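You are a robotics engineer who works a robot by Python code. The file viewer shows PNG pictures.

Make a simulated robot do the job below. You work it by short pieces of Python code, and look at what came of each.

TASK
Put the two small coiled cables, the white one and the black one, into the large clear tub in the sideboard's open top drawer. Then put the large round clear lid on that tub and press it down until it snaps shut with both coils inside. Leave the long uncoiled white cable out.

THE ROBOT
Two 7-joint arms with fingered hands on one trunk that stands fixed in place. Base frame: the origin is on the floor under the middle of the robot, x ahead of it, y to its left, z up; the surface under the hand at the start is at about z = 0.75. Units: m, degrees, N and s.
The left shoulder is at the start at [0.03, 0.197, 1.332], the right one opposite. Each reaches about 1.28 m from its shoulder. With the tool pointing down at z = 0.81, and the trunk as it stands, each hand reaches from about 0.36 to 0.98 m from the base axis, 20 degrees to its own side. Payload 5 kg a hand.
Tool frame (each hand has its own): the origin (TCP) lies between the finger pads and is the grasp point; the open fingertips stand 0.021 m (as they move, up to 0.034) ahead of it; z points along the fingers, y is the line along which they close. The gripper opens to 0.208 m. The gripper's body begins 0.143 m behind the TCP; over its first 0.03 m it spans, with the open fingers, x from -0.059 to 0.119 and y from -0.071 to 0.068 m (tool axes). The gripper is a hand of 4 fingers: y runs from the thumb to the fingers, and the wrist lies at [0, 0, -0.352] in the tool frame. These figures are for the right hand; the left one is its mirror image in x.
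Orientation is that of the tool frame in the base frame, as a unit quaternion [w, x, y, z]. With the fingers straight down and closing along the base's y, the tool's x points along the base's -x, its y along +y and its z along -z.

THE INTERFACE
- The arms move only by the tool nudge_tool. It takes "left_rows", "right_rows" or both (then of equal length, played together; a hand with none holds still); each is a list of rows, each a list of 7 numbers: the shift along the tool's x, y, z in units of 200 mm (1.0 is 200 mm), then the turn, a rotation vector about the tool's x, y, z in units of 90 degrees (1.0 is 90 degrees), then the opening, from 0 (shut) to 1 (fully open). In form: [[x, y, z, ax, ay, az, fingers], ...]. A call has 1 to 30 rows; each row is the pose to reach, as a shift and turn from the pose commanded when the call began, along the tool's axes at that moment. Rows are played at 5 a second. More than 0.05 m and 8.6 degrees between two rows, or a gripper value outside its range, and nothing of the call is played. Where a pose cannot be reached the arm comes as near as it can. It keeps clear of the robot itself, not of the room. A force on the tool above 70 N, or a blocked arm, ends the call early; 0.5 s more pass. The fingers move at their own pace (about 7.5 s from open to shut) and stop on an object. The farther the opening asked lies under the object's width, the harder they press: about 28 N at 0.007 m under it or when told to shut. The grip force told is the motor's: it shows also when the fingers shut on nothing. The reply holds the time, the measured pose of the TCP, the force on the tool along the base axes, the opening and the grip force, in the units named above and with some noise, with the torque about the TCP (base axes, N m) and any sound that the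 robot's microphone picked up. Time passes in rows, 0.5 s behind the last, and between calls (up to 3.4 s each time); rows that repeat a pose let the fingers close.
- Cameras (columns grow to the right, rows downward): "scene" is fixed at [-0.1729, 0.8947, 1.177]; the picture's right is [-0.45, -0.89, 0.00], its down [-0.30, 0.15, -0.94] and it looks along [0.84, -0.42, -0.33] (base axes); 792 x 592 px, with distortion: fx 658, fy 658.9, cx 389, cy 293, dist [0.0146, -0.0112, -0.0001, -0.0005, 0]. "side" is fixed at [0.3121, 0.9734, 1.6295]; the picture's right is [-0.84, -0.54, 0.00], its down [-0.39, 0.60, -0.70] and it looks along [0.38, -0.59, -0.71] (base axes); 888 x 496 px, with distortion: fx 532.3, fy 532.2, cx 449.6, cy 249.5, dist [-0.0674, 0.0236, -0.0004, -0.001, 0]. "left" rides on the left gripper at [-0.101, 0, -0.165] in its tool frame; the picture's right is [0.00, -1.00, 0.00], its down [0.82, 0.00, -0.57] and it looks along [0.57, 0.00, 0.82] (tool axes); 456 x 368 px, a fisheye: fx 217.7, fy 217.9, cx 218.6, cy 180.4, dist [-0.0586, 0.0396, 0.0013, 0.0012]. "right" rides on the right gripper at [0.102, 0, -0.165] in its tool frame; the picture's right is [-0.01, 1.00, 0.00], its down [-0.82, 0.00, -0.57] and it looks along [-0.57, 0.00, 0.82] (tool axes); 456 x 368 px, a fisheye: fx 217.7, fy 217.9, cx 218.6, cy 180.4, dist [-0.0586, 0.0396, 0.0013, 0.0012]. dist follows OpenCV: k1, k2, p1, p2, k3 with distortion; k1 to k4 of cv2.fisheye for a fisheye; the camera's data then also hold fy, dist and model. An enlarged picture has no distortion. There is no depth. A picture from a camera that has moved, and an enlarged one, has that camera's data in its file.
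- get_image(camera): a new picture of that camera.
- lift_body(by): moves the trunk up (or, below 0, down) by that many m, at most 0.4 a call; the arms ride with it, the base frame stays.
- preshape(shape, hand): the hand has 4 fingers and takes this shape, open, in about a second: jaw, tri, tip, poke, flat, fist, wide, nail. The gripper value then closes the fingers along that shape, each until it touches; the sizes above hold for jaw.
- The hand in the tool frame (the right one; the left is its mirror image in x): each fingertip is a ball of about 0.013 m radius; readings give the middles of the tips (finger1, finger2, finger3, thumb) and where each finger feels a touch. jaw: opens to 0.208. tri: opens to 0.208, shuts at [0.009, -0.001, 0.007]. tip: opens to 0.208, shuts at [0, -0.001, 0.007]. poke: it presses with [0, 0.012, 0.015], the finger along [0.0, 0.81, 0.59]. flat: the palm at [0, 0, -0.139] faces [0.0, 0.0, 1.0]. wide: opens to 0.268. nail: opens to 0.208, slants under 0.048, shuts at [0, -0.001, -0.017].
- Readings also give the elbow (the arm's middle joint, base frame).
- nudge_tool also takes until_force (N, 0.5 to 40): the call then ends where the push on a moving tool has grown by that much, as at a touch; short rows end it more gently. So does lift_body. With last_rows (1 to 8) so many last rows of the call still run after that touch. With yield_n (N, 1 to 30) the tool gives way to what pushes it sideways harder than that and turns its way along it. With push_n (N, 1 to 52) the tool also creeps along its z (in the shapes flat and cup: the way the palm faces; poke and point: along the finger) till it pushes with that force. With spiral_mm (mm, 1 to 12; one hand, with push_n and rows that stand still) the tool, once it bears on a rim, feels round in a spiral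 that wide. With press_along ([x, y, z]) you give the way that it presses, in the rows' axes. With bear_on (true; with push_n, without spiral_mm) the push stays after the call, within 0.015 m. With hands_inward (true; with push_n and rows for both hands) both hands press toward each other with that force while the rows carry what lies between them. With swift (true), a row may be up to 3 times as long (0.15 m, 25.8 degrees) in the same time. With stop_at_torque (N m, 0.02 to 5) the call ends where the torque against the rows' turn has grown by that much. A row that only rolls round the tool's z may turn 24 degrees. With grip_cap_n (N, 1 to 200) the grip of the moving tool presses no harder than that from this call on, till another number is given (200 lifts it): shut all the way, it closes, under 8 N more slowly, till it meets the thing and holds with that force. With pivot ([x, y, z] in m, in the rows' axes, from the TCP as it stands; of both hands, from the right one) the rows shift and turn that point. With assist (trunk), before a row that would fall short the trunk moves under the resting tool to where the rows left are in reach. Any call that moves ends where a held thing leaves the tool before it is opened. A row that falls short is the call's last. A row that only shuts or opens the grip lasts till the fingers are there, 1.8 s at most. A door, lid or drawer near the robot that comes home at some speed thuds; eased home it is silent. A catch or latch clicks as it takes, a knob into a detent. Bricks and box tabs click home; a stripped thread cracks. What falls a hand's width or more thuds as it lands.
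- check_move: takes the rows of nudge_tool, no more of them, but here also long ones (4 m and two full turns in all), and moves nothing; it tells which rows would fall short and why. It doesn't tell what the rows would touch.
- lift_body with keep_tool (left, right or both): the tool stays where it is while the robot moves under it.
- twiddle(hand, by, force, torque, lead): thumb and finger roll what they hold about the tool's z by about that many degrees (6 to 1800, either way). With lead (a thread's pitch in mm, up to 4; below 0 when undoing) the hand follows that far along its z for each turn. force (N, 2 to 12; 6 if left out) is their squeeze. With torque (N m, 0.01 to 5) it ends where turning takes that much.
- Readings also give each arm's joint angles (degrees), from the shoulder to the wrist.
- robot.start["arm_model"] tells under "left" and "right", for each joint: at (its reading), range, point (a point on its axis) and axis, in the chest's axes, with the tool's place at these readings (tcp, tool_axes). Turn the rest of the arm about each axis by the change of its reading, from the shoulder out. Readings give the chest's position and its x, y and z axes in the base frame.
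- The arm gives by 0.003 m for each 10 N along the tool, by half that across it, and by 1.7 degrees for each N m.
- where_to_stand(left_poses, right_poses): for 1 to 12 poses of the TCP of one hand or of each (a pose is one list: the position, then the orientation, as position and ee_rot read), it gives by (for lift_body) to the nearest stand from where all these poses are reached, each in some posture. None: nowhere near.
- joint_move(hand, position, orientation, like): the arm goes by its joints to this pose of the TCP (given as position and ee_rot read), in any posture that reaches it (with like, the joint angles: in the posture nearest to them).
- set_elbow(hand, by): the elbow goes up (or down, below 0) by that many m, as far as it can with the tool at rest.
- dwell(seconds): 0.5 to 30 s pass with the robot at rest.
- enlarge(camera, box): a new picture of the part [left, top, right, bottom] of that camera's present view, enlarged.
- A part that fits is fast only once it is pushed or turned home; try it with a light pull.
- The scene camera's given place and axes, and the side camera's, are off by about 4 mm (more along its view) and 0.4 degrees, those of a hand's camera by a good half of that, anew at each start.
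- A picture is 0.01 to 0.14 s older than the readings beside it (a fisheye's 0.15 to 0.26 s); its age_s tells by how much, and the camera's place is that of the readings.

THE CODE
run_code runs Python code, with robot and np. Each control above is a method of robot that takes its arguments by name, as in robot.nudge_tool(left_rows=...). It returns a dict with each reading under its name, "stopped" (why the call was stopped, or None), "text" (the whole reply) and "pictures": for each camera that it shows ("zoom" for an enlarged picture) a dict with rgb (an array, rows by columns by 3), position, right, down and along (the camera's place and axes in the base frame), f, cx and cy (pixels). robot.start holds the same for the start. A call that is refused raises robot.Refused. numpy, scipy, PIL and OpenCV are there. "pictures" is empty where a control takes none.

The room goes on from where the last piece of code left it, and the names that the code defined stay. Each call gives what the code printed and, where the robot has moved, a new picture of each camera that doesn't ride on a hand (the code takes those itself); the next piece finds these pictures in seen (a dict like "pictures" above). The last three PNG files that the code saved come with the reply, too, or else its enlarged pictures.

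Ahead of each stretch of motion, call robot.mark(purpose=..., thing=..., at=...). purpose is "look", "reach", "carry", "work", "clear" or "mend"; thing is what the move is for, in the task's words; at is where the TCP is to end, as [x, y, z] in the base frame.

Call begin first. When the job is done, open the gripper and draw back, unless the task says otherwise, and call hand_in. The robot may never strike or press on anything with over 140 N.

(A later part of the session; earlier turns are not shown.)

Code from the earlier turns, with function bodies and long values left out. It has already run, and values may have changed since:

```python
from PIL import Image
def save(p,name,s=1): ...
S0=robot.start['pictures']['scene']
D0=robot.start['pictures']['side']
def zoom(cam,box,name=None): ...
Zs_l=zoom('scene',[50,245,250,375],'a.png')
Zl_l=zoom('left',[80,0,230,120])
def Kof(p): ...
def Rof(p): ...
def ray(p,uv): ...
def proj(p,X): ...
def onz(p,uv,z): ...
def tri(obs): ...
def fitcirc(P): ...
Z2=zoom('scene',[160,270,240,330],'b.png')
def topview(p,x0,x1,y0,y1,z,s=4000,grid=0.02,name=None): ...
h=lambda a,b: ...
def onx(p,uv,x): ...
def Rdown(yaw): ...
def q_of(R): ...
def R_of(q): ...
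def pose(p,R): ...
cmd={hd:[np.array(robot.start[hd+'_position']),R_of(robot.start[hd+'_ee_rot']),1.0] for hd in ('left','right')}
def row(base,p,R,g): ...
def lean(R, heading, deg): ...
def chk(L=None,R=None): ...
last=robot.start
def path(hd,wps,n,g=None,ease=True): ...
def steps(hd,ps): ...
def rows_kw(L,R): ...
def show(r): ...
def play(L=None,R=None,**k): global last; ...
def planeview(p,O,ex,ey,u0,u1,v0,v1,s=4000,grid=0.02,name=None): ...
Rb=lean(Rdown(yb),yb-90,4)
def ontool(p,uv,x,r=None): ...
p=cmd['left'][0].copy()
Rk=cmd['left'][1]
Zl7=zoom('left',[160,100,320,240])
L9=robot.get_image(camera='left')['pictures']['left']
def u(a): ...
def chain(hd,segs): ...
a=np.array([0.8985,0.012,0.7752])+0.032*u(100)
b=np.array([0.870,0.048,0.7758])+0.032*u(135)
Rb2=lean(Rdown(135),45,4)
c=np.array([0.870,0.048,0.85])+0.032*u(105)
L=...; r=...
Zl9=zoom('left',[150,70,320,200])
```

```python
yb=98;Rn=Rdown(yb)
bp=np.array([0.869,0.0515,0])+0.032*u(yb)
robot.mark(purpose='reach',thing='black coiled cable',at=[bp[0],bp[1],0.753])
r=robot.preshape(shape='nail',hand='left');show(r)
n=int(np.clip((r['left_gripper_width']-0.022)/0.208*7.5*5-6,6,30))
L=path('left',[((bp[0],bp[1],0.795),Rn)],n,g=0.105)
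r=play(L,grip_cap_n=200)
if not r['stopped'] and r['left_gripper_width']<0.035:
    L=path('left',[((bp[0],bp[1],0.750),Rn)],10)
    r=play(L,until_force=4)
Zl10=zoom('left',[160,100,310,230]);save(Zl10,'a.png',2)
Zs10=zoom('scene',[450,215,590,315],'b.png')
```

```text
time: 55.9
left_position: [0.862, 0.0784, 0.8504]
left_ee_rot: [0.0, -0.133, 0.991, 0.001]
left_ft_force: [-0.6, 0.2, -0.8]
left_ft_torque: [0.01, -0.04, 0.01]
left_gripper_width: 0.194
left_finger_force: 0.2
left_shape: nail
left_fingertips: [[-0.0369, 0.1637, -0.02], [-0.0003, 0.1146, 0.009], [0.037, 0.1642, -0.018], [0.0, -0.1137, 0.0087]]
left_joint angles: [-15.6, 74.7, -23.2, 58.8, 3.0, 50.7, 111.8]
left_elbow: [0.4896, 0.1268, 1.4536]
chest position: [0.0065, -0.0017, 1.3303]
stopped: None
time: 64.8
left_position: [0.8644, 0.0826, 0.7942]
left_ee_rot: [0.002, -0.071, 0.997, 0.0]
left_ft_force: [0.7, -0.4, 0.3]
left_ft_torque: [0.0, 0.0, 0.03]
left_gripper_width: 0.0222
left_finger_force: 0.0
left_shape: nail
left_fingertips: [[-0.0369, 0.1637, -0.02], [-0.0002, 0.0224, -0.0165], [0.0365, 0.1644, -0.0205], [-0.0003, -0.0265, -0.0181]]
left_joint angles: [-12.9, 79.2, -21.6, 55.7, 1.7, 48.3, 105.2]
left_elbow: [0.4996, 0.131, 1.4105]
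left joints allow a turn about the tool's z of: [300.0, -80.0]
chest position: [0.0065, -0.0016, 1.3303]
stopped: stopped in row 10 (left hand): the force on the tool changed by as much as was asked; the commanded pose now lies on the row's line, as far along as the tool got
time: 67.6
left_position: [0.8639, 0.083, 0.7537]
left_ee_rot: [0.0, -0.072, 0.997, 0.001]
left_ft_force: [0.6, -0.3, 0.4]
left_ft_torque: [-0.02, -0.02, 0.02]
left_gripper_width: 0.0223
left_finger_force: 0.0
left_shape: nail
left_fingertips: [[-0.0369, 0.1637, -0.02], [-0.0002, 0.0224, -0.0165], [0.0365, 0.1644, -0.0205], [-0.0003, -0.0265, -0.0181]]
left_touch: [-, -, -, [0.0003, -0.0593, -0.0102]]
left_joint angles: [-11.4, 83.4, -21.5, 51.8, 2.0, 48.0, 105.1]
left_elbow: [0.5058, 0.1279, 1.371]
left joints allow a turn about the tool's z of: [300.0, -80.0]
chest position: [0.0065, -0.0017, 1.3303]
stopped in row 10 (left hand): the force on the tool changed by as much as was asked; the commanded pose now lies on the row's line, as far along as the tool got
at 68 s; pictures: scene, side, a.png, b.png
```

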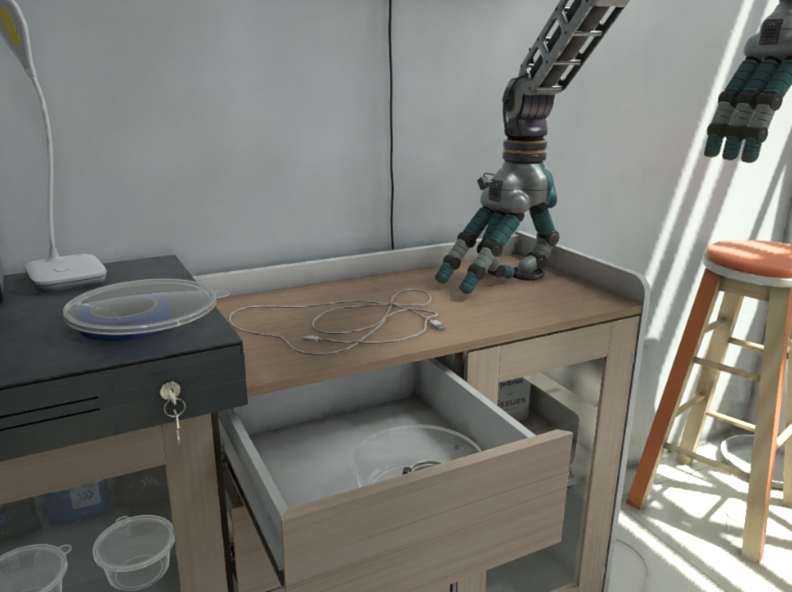

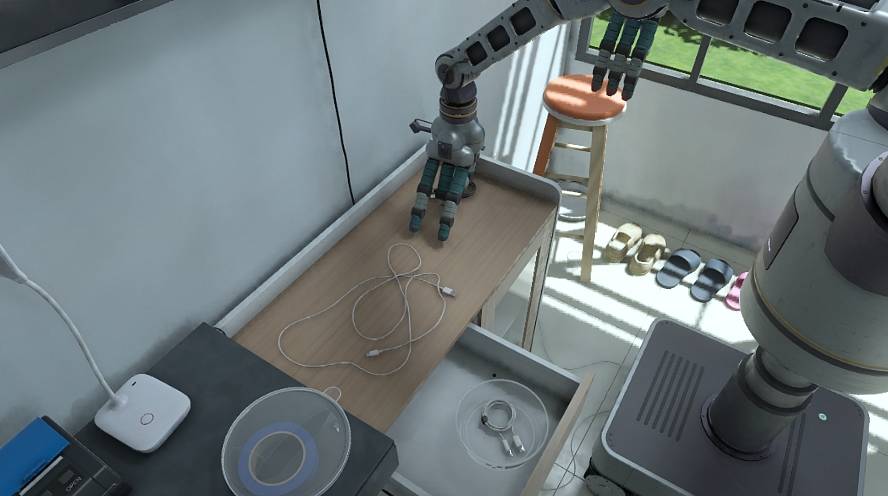

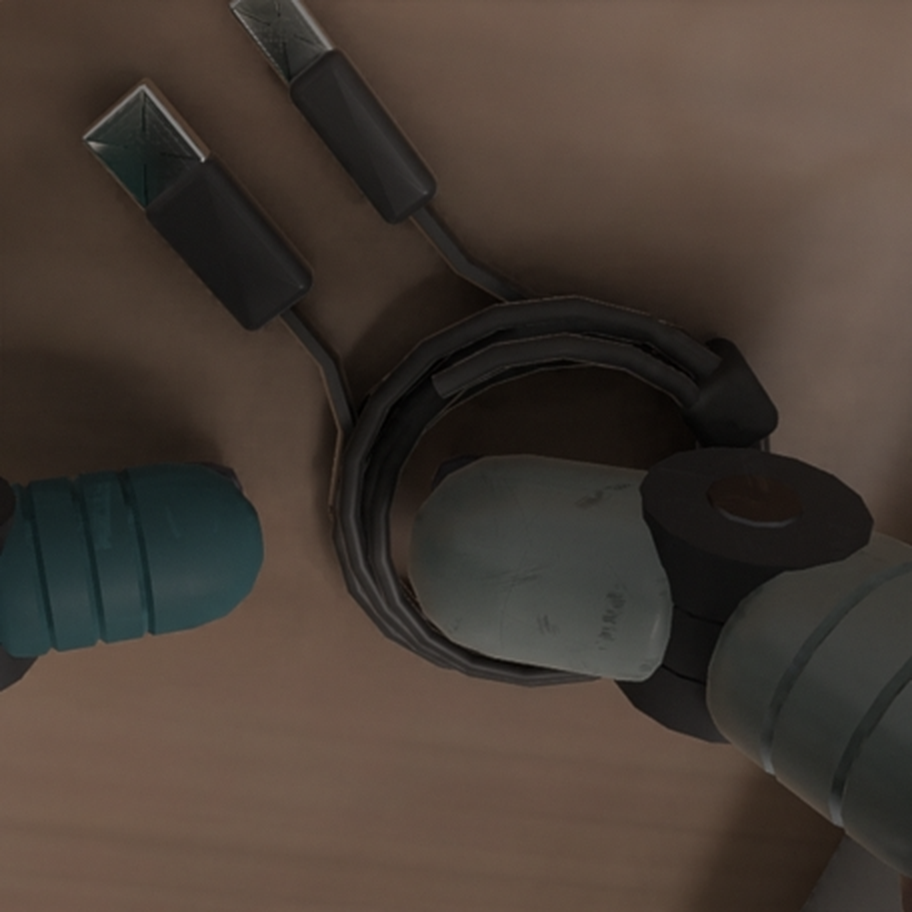

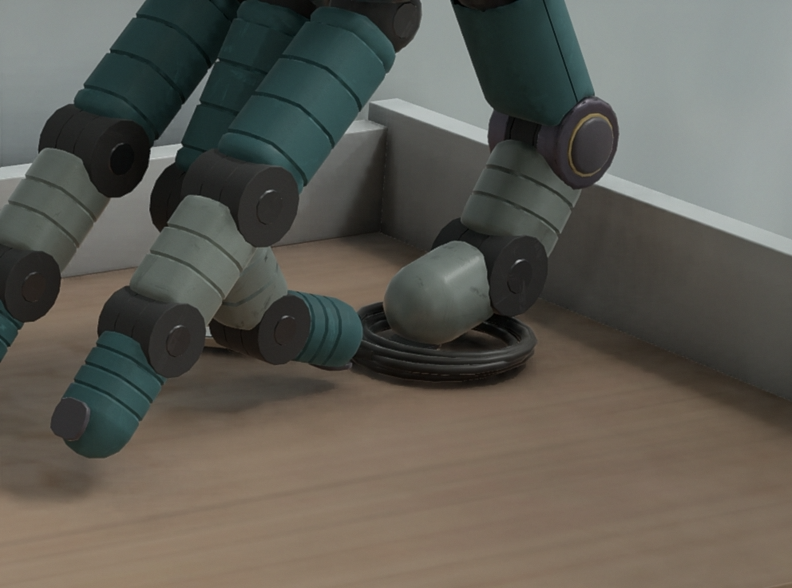

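```python
p=cmd['left'][0].copy()+[0,0,-0.0008];Rk=cmd['left'][1]
r=play([(p,Rk,0.0)]*3,grip_cap_n=6)
if r['left_finger_force']<4:
    r=play([(p,Rk,0.0)]*2)
if r['left_finger_force']>3:
    robot.mark(purpose='carry',thing='black coiled cable',at=[0.48,0.52,0.655])
    L=[(p+[-max(0,dz-0.04)*0.3,max(0,dz-0.04)*0.4,dz],Rk,0.0) for dz in (0.004,0.011,0.019,0.028,0.038,0.049,0.061,0.073,0.084,0.093,0.098)]
    r=play(L,grip_cap_n=10)
Zs10=zoom('scene',[430,190,590,305],'b.png')
Zl10=zoom('left',[150,90,320,230]);save(Zl10,'c.png',2)
```

```text
stopped: None
time: 69.8
left_position: [0.8641, 0.0862, 0.7557]
left_ee_rot: [-0.001, -0.073, 0.997, 0.008]
left_ft_force: [-0.9, 1.9, 4.8]
left_mean force: [-0.38, 0.76, 3.04]
left_ft_torque: [0.67, 0.12, 0.05]
left_gripper_width: 0.0021
left_finger_force: 6.0
left_shape: nail
left_fingertips: [[-0.0375, 0.1416, -0.0026], [-0.0001, 0.0113, -0.0155], [0.0371, 0.1423, -0.0036], [0.0, -0.0197, -0.0173]]
left_touch: [[-0.0372, 0.1431, 0.0081], [-0.0043, 0.0011, -0.0051], [0.0363, 0.1414, 0.0083], [-0.0032, -0.0102, -0.0043]]
left_joint angles: [-11.8, 83.6, -22.2, 51.5, 1.6, 48.5, 105.8]
left_elbow: [0.5038, 0.126, 1.3739]
left joints allow a turn about the tool's z of: [300.0, -80.0]
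chest position: [0.0061, -0.0017, 1.3304]
stopped: None
time: 72.3
left_position: [0.8465, 0.1064, 0.8517]
left_ee_rot: [-0.001, -0.071, 0.997, -0.001]
left_ft_force: [-0.5, 0.1, -0.3]
left_ft_torque: [0.0, 0.03, 0.02]
left_gripper_width: 0.0004
left_finger_force: 4.4
left_shape: nail
left_fingertips: [[-0.0373, 0.135, 0.0003], [0.0003, 0.0101, -0.0162], [0.0367, 0.1348, 0.0013], [0.0, -0.0197, -0.0173]]
left_touch: [-, [-0.0076, 0.0012, -0.0037], -, [-0.0055, -0.0098, -0.003]]
left_joint angles: [-14.2, 71.7, -22.3, 63.9, 1.8, 48.0, 103.4]
left_elbow: [0.4869, 0.1415, 1.4731]
left joints allow a turn about the tool's z of: [300.0, -90.0]
chest position: [0.0063, -0.0015, 1.3303]
at 72 s; pictures: scene, side, b.png, c.png
```

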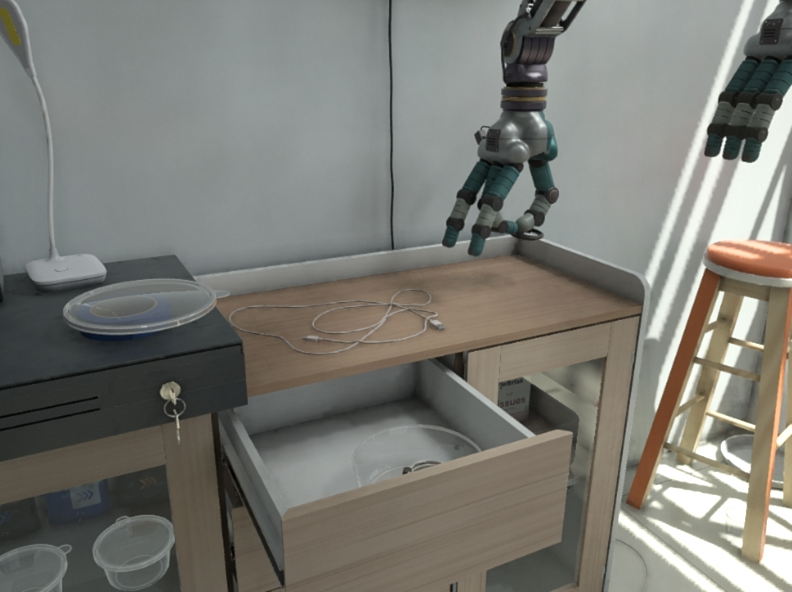

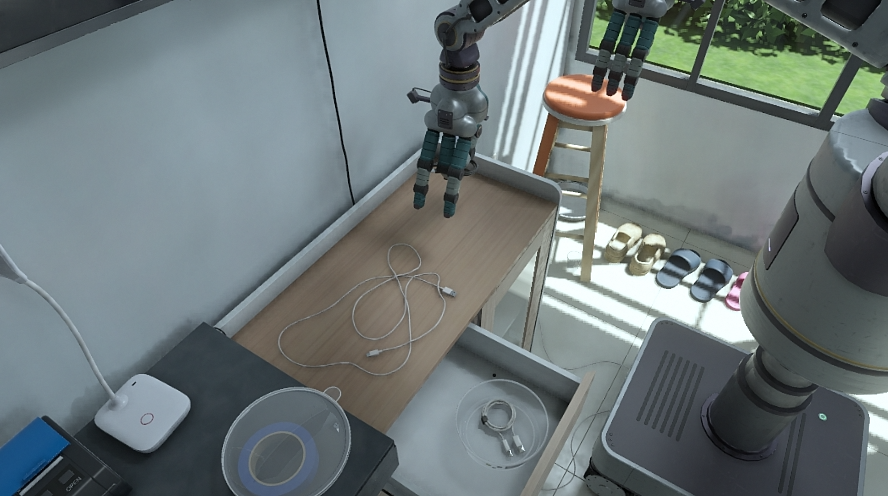

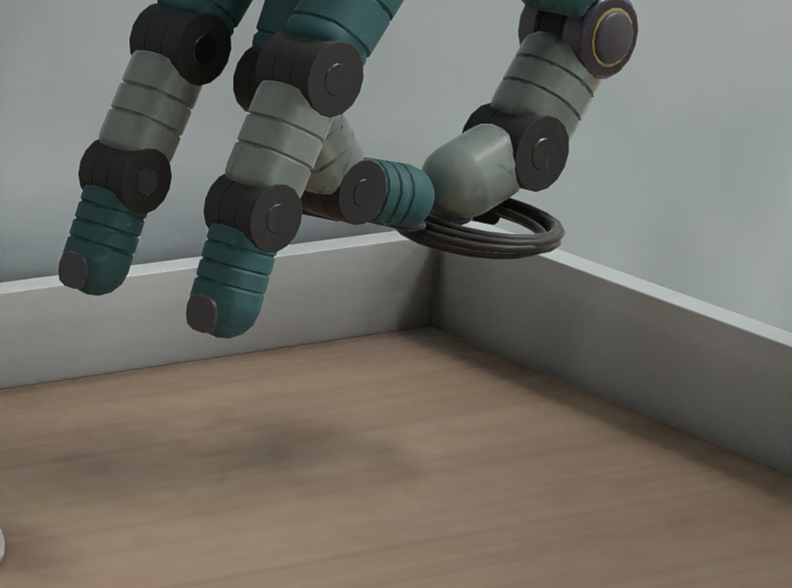

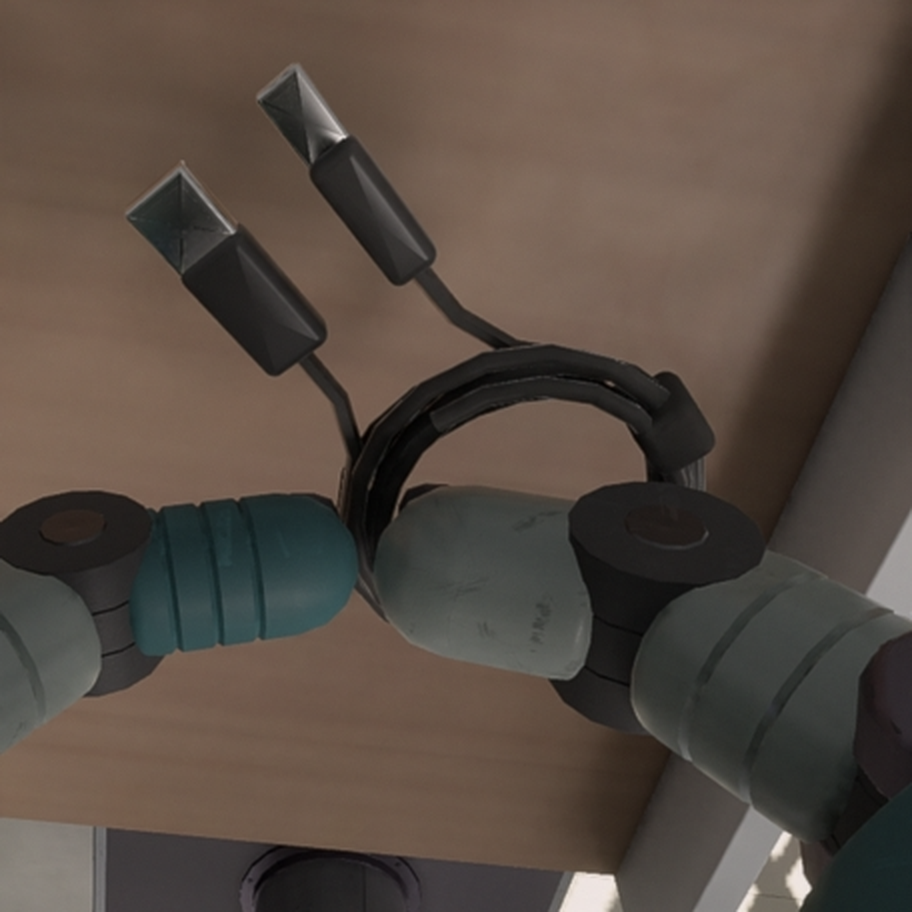

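```python
robot.mark(purpose='carry',thing='black coiled cable',at=[0.474,0.521,0.645])
L=path('left',[((0.71,0.41,0.85),Rdown(94)),((0.55,0.515,0.83),Rdown(91)),((0.474,0.521,0.725),Rdown(90))],27)
print(steps('left',L))
r=play(L)
Zs11=zoom('scene',[300,320,540,500],'b.png')
Zl11=zoom('left',[120,70,330,260]);save(Zl11,'c.png',2)
```

```text
(np.float64(0.0358674216965279), np.float64(0.5490232655093721))
stopped: None
time: 79.0
left_position: [0.4761, 0.5217, 0.7227]
left_ee_rot: [-0.001, 0.001, 1.0, -0.003]
left_ft_force: [-0.4, -0.1, -1.4]
left_ft_torque: [-0.01, -0.02, 0.03]
left_gripper_width: 0.0009
left_finger_force: 4.3
left_shape: nail
left_fingertips: [[-0.0373, 0.135, 0.0003], [0.0002, 0.0105, -0.015], [0.0371, 0.1338, 0.0006], [0.0, -0.0197, -0.0173]]
left_touch: [-, [-0.0056, 0.0023, -0.0043], -, [-0.0043, -0.0094, -0.003]]
left_joint angles: [26.6, 52.4, -18.8, 108.9, -6.0, 8.1, 58.9]
left_elbow: [0.387, 0.4656, 1.5095]
left joints allow a turn about the tool's z of: [290.0, -180.0]
chest position: [0.005, 0.0005, 1.3303]
at 79 s; pictures: scene, side, b.png, c.png
```

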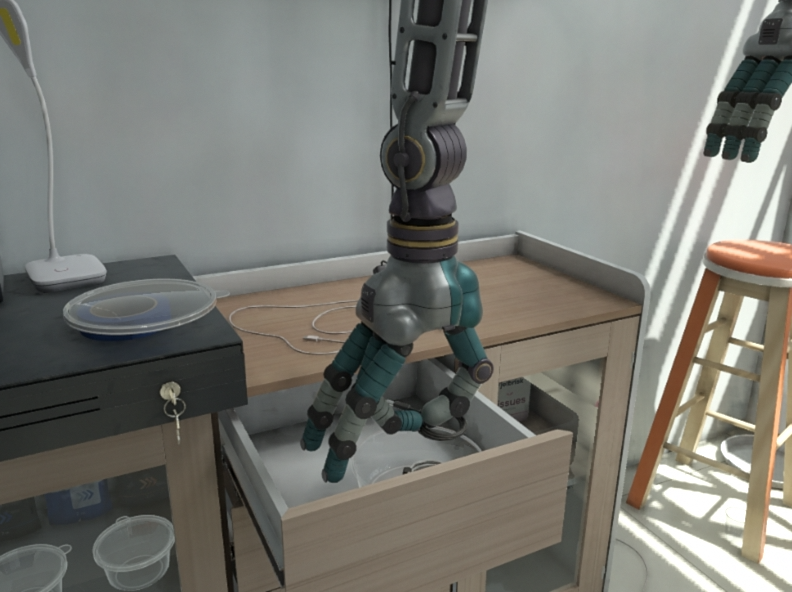

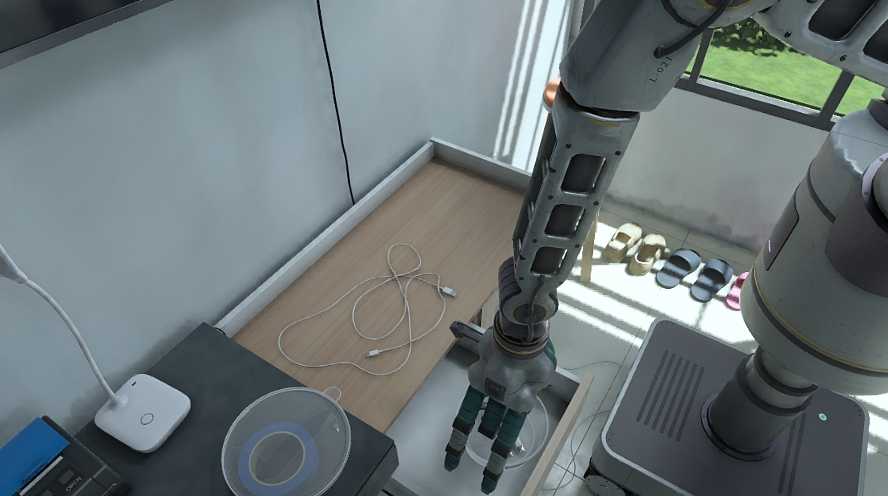

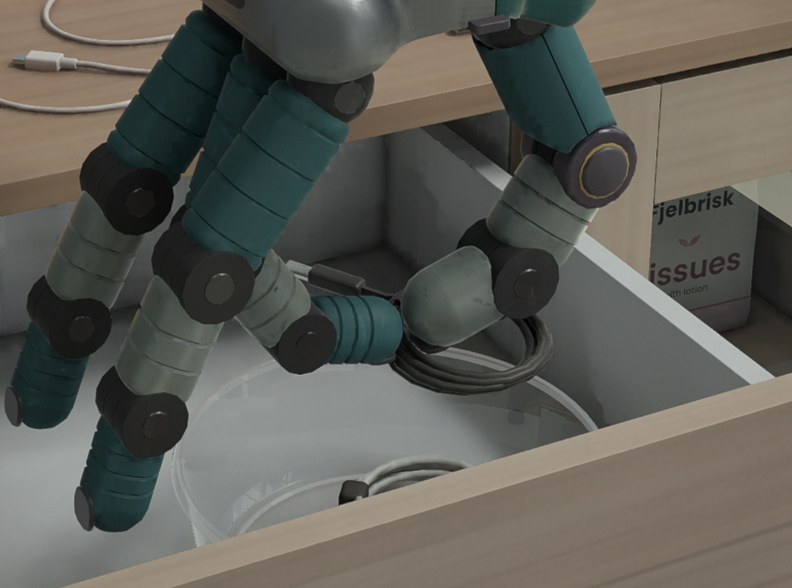

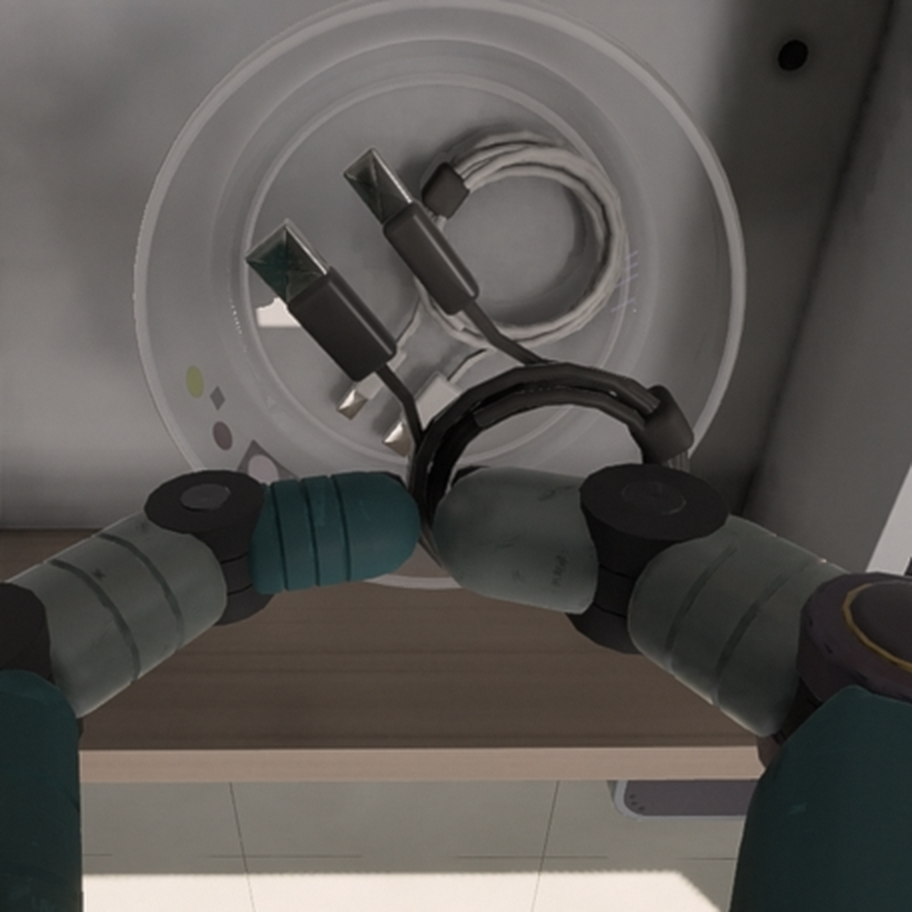

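```python
Rr=Rdown(90)
L=path('left',[((0.473,0.520,0.646),Rr)],10)
r=play(L,until_force=3)
Zl12=zoom('left',[110,80,340,290]);save(Zl12,'a.png',2)
if r['left_position'][2]<0.665:
    robot.mark(purpose='clear',thing='black coiled cable',at=[0.48,0.53,0.82])
    p=cmd['left'][0].copy();g=0.085
    L=chain('left',[([(p,Rr)],3,g),([((0.473,0.52,0.71),Rr),((0.478,0.527,0.82),Rdown(86))],9,g)])
    r=play(L)
    Zl13=zoom('left',[140,40,310,210]);save(Zl13,'b.png',2)
    Zs13=zoom('scene',[335,395,505,515],'c.png')
```

```text
stopped: None
time: 82.8
left_position: [0.4757, 0.5201, 0.6447]
left_ee_rot: [-0.001, 0.002, 1.0, -0.001]
left_ft_force: [0.6, -0.5, -0.8]
left_ft_torque: [0.04, 0.0, -0.04]
left_gripper_width: 0.0009
left_finger_force: 4.4
left_shape: nail
left_fingertips: [[-0.0373, 0.135, 0.0003], [0.0002, 0.0105, -0.015], [0.0371, 0.1338, 0.0006], [0.0, -0.0197, -0.0173]]
left_touch: [-, [-0.0066, 0.0019, -0.0043], -, [-0.0036, -0.0095, -0.0028]]
left_joint angles: [29.3, 61.2, -17.8, 103.1, -5.0, 4.6, 58.3]
left_elbow: [0.4088, 0.4781, 1.437]
left joints allow a turn about the tool's z of: [290.0, -190.0]
chest position: [0.0051, 0.0006, 1.3303]
stopped: None
time: 86.4
left_position: [0.4797, 0.5276, 0.8182]
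left_ee_rot: [0.001, 0.036, 0.999, -0.004]
left_ft_force: [0.0, -0.4, -0.3]
left_ft_torque: [0.0, 0.0, 0.0]
left_gripper_width: 0.0165
left_finger_force: 0.0
left_shape: nail
left_fingertips: [[-0.0368, 0.1636, -0.0182], [0.0, 0.0212, -0.0152], [0.0362, 0.1642, -0.0191], [-0.0001, -0.0249, -0.0174]]
left_joint angles: [23.9, 41.4, -19.4, 113.5, -10.5, 14.5, 58.4]
left_elbow: [0.3417, 0.4569, 1.5884]
left joints allow a turn about the tool's z of: [280.0, -180.0]
chest position: [0.0046, 0.0015, 1.3298]
at 86 s; pictures: scene, side, a.png, b.png, c.png
```

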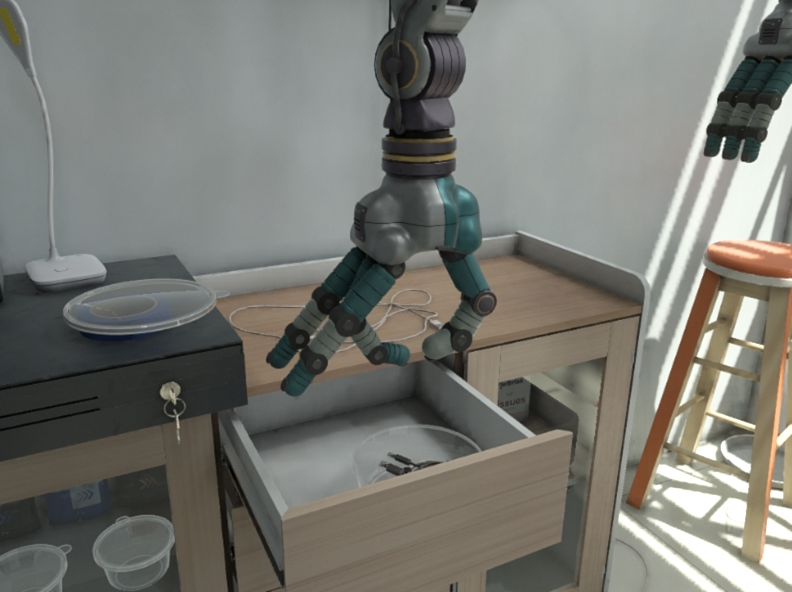

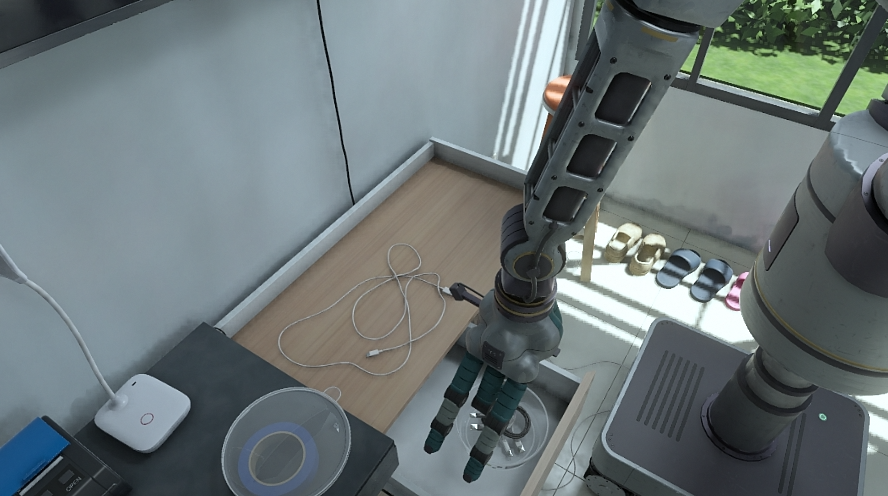

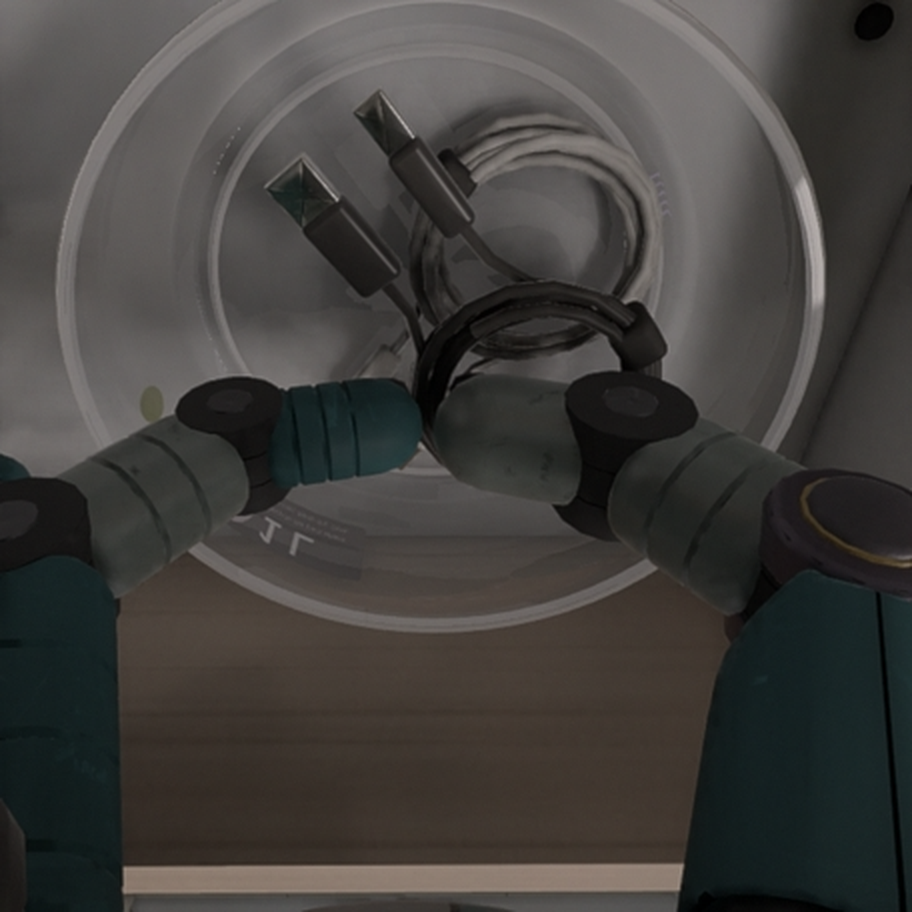

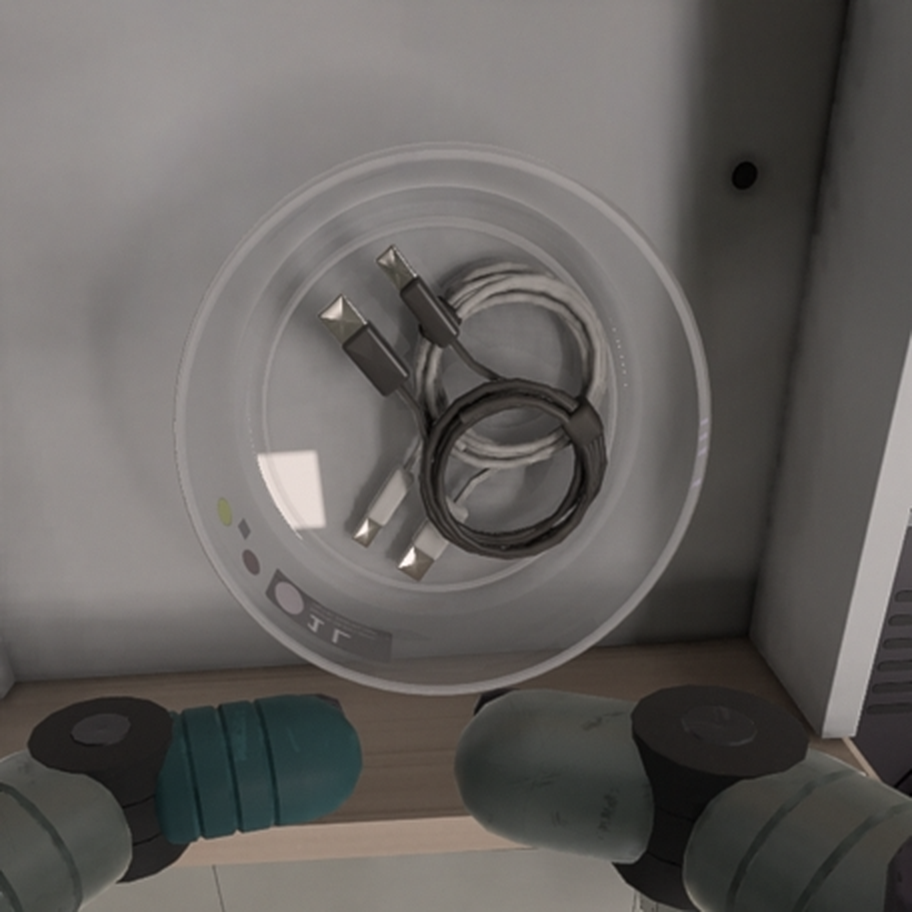

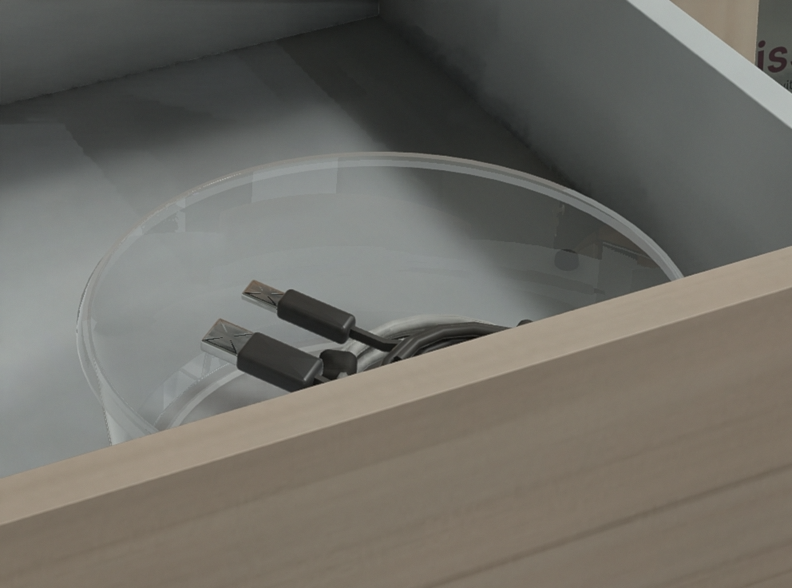

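```python
print('plugs',tri([(Zl13,h(387,249)),(Zs13,(248,287))]),tri([(Zl13,h(330,303)),(Zs13,(210,330))]))
Za=zoom('scene',[0,0,130,130],'a.png')
Zb=zoom('side',[0,215,160,330],'b.png')
Zc=zoom('side',[205,370,405,496],'c.png')
print('neck foot',tri([(S0,(54,255)),(D0,(118,403))]))
print('neck top',tri([(S0,(34,77)),(D0,(24,279))]))
```

```text
plugs (array([0.5535, 0.5319, 0.6447]), array([0.0006, 0.0006])) (array([0.539 , 0.5521, 0.6441]), array([0.0004, 0.0004]))
neck foot (array([0.9598, 0.9199, 0.8842]), array([0.0007, 0.0007]))
neck top (array([0.9794, 0.9045, 1.1501]), array([0.0002, 0.0002]))
at 86 s; pictures: a.png, b.png, c.png
```

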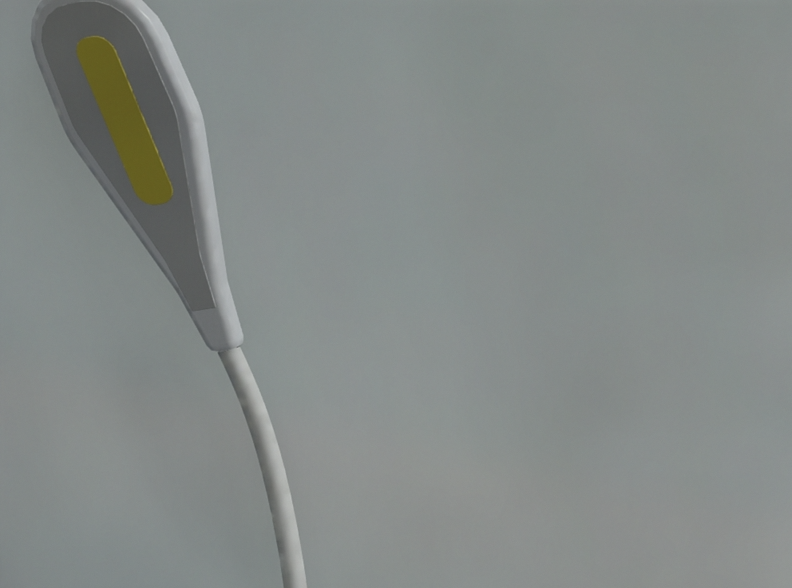

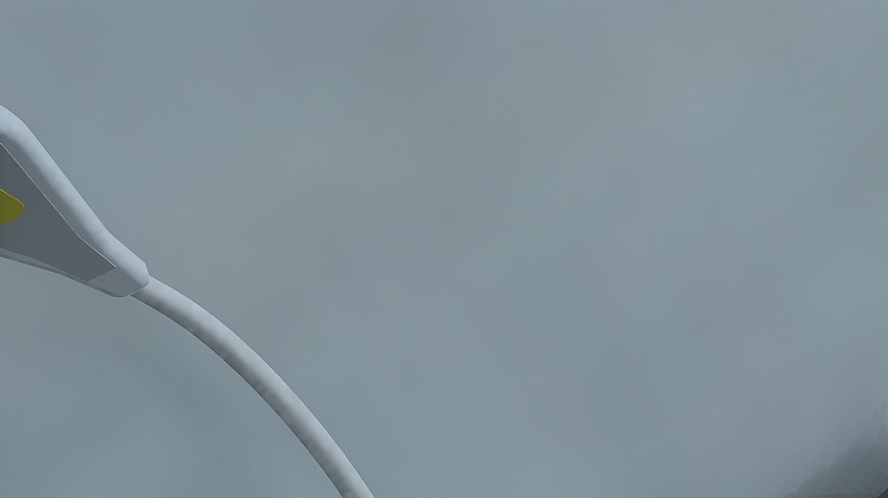

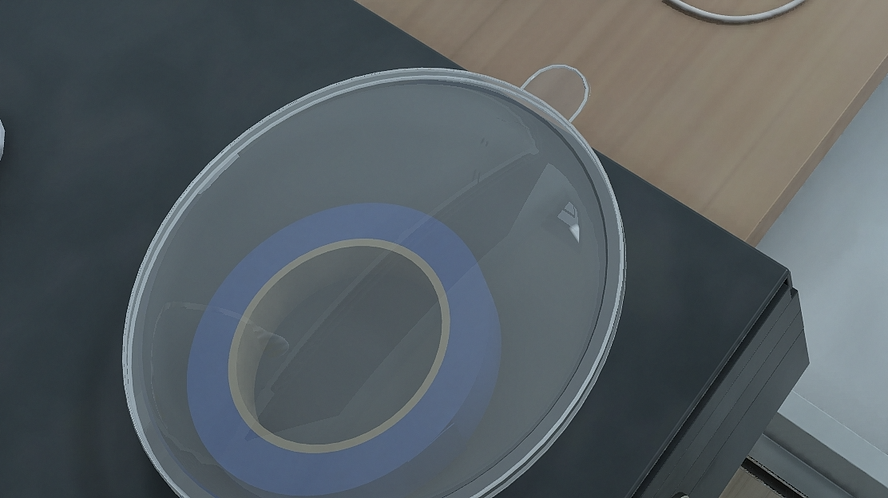

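```python
Rl=Rdown(60)
robot.mark(purpose='reach',thing='large round clear lid',at=[0.697,0.820,0.88])
L=path('left',[((0.515,0.58,0.93),Rdown(77)),((0.63,0.735,0.955),Rdown(63)),((0.697,0.820,0.925),Rl)],17,g=1.0)
print(steps('left',L))
t=robot.check_move(**rows_kw(L,None))['text'];print(t)
if t.startswith('every row'):
    r=robot.preshape(shape='jaw',hand='left')
    r=play(L,grip_cap_n=200)
    L14=robot.get_image(camera='left')['pictures']['left'];save(L14,'a.png',2)
    Zl14=zoom('left',[100,35,340,230]);save(Zl14,'b.png',2)
    Zs14=zoom('scene',[30,200,290,375],'c.png')
```

```text
(np.float64(0.03677347524830959), np.float64(2.758198654472321))
every row is in reach
left fingertips at the last pose, as now bent (base frame): [[0.814, 0.944, 0.942], [0.71, 0.839, 0.938], [0.75, 0.981, 0.941], [0.687, 0.799, 0.941]]
stopped: None
time: 92.0
left_position: [0.7001, 0.8216, 0.9223]
left_ee_rot: [0.001, 0.259, 0.966, -0.003]
left_ft_force: [-0.3, -0.5, -0.3]
left_ft_torque: [0.04, -0.04, -0.01]
left_gripper_width: 0.2078
left_finger_force: 0.1
left_shape: jaw
left_fingertips: [[-0.0373, 0.1168, 0.0076], [-0.0003, 0.1162, 0.008], [0.0369, 0.117, 0.0076], [0.0003, -0.1195, 0.0059]]
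left_joint angles: [40.9, 66.3, -5.9, 27.7, -9.3, 72.5, 19.0]
left_elbow: [0.3706, 0.5348, 1.3732]
left joints allow a turn about the tool's z of: [190.0, -160.0]
chest position: [0.0064, 0.0033, 1.3299]
at 92 s; pictures: scene, side, a.png, b.png, c.png
```

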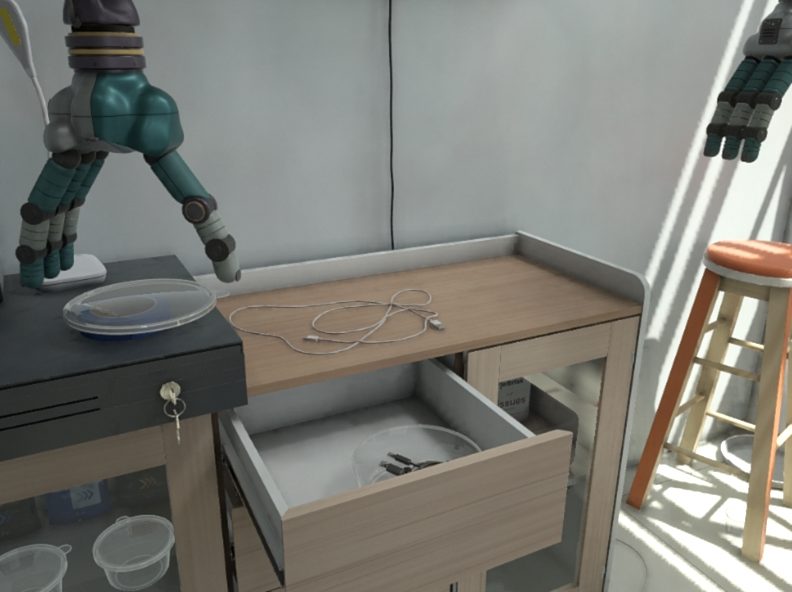

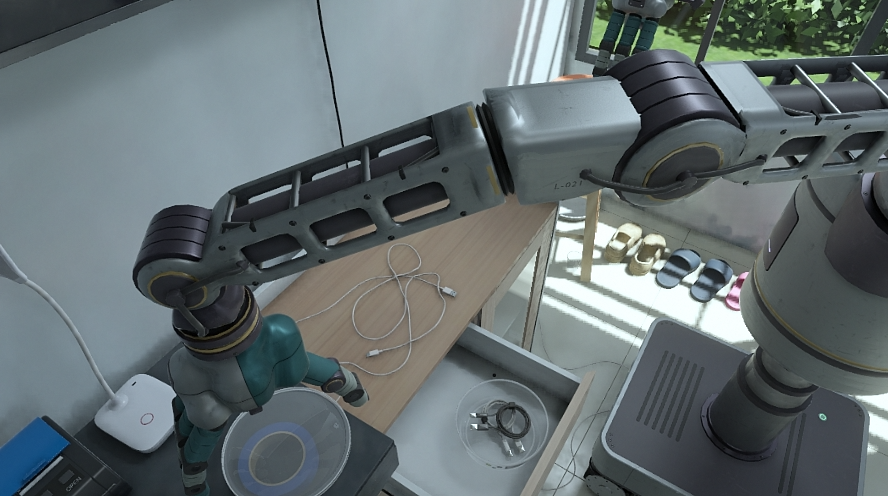

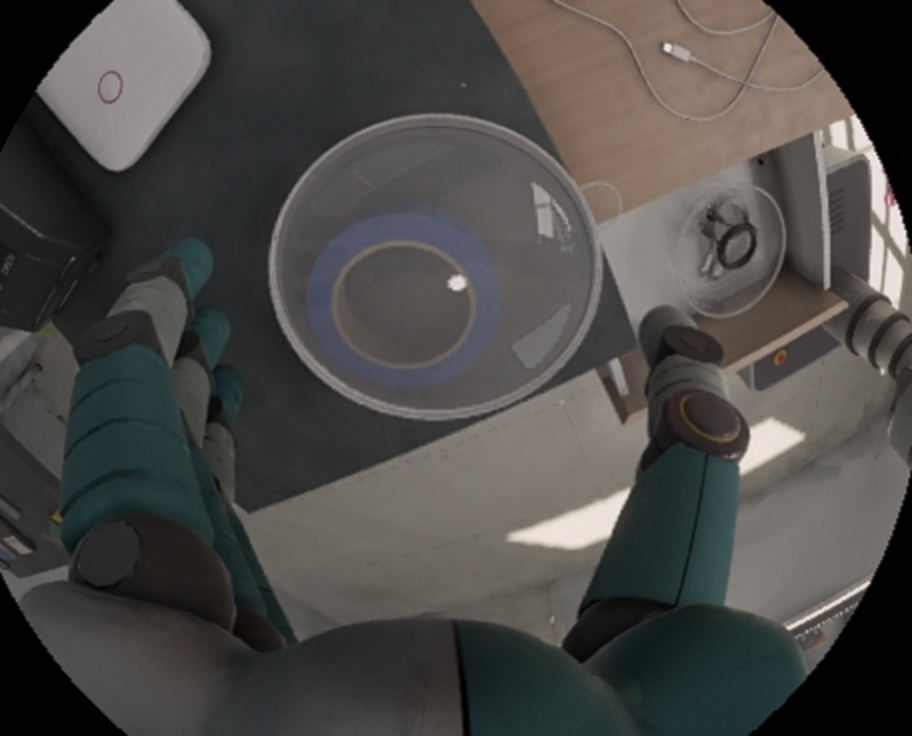

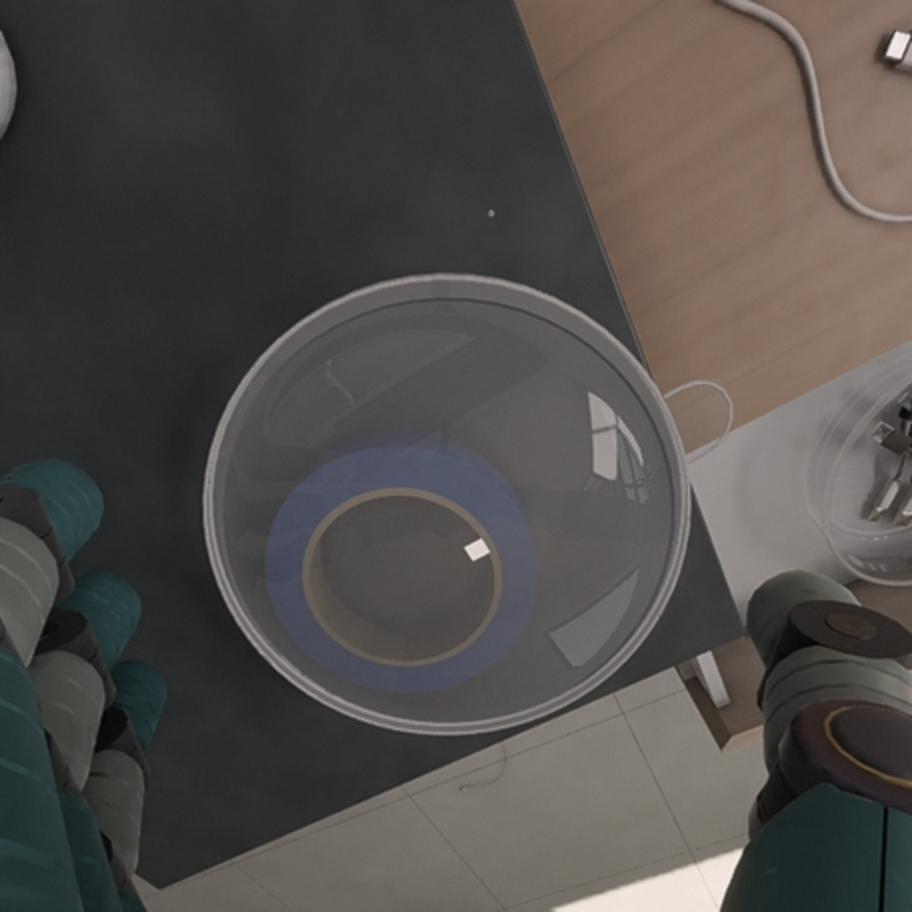

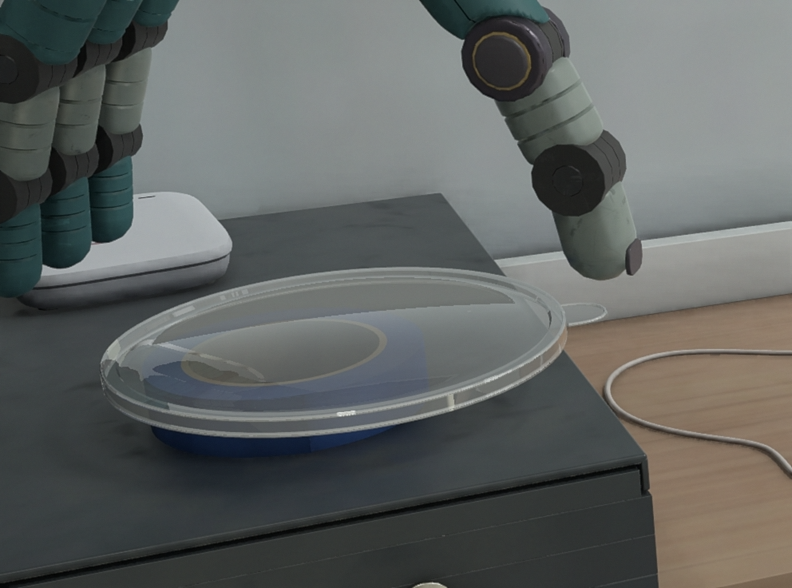

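```python
from scipy.ndimage import map_coordinates, gaussian_filter1d
def edge_pts(p,c,r,z,w=0.006,angs=None,sign=-1,thr=1.0,frame=None):
    g=np.asarray(p['rgb']).astype(float).mean(2);out=[]
    rs=np.linspace(r-w,r+w,121)
    for a in (np.arange(0,360,4) if angs is None else angs):
        prof=0;ok=True
        for da in (-1,-.5,0,.5,1):
            X=np.array([c[0],c[1],z])+rs[:,None]*u(a+da)
            if frame is not None: X=frame[0]+frame[1].apply(X)
            uv=proj(p,X)
            if uv.min()<0 or uv[:,0].max()>g.shape[1]-1 or uv[:,1].max()>g.shape[0]-1: ok=False
            prof=prof+map_coordinates(g,[uv[:,1],uv[:,0]],order=1)/5
            if da==0: uv0=uv
        if not ok: continue
        d=sign*gaussian_filter1d(prof,2.5,order=1)
        pk=[i for i in range(2,119) if d[i]>=d[i-1] and d[i]>d[i+1] and d[i]>max(0.45*d.max(),thr*0.3)]
        if pk: out.append(uv0[pk[-1]])
    return np.array(out)
def robfit(P,tol=0.0006):
    rng=np.random.default_rng(0);best=None
    for i in range(400):
        c,r,_=fitcirc(P[rng.choice(len(P),4,replace=False)])
        m=np.abs(np.hypot(*(P[:,:2]-c).T)-r)<tol
        if best is None or m.sum()>best.sum(): best=m
    c,r,s=fitcirc(P[best]);return c,round(r,4),round(s,5),int(best.sum()),len(P)
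lid14=np.array([(203,505),(270,345),(445,272),(620,345),(691,505),(620,668),(450,735),(280,670)])/2-.25
c0,r0,_=fitcirc(onz(Zl14,lid14,0.877))
e14=edge_pts(Zl14,c0,r0,0.877,0.004)
e0=edge_pts(Zl_l,(0.6994,0.820),0.094,0.877,0.004)
ed=edge_pts(Zc,(0.694,0.8197),0.095,0.877,0.004)
for z in (0.872,0.875,0.878,0.881):
    print(z,robfit(onz(Zl14,e14,z)),robfit(onz(Zl_l,e0,z)),robfit(onz(Zc,ed,z)))
print('speck',tri([(Zl14,h(491,213)),(Zl_l,h(687,188))]))
print('tab',tri([(Zl14,h(688,463)),(Z2,(560,268))]))
print('thumb proj',proj(Zs14,np.array(last['left_position'])+R_of(last['left_ee_rot']).apply(last['left_fingertips'])))
# lid side height from the scene view
cc=np.array([0.6985,0.820,0]);
for uv in [(370,360),(370,386)]:
    d=ray(Zs_l,uv);o=Zs_l['position'];ts=np.linspace(0.7,0.95,2501);X=o+ts[:,None]*d;i=np.argmax(np.hypot(X[:,0]-cc[0],X[:,1]-cc[1])<0.094);print(X[i])
```

```text
0.872 (array([0.7008, 0.8205]), np.float64(0.095), np.float64(0.00017), 88, 90) (array([0.7002, 0.8222]), np.float64(0.0949), np.float64(0.00017), 90, 90) (array([0.6981, 0.8188]), np.float64(0.0947), np.float64(0.00025), 57, 70)
0.875 (array([0.702 , 0.8198]), np.float64(0.0937), np.float64(0.00017), 88, 90) (array([0.7   , 0.8212]), np.float64(0.0941), np.float64(0.00016), 90, 90) (array([0.6966, 0.8194]), np.float64(0.0943), np.float64(0.00025), 57, 70)
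0.878 (array([0.7033, 0.8191]), np.float64(0.0924), np.float64(0.00016), 88, 90) (array([0.6999, 0.8203]), np.float64(0.0934), np.float64(0.00016), 90, 90) (array([0.6951, 0.82  ]), np.float64(0.0939), np.float64(0.00024), 57, 70)
0.881 (array([0.7045, 0.8184]), np.float64(0.0911), np.float64(0.00016), 88, 90) (array([0.6997, 0.8193]), np.float64(0.0926), np.float64(0.00016), 90, 90) (array([0.6936, 0.8206]), np.float64(0.0935), np.float64(0.00024), 57, 70)
speck (array([0.7894, 0.7534, 0.8467]), array([0.001, 0.001]))
tab (array([0.6888, 0.7259, 0.8701]), array([0.0007, 0.0007]))
thumb proj [[106.7383 221.3101]
 [ 63.1898 247.8438]
 [ 12.0518 274.8629]
 [604.9177 251.0287]]
[0.6052 0.8311 0.8771]
[0.6054 0.8321 0.8688]
at 92 s; pictures: none, as the robot has not moved
```

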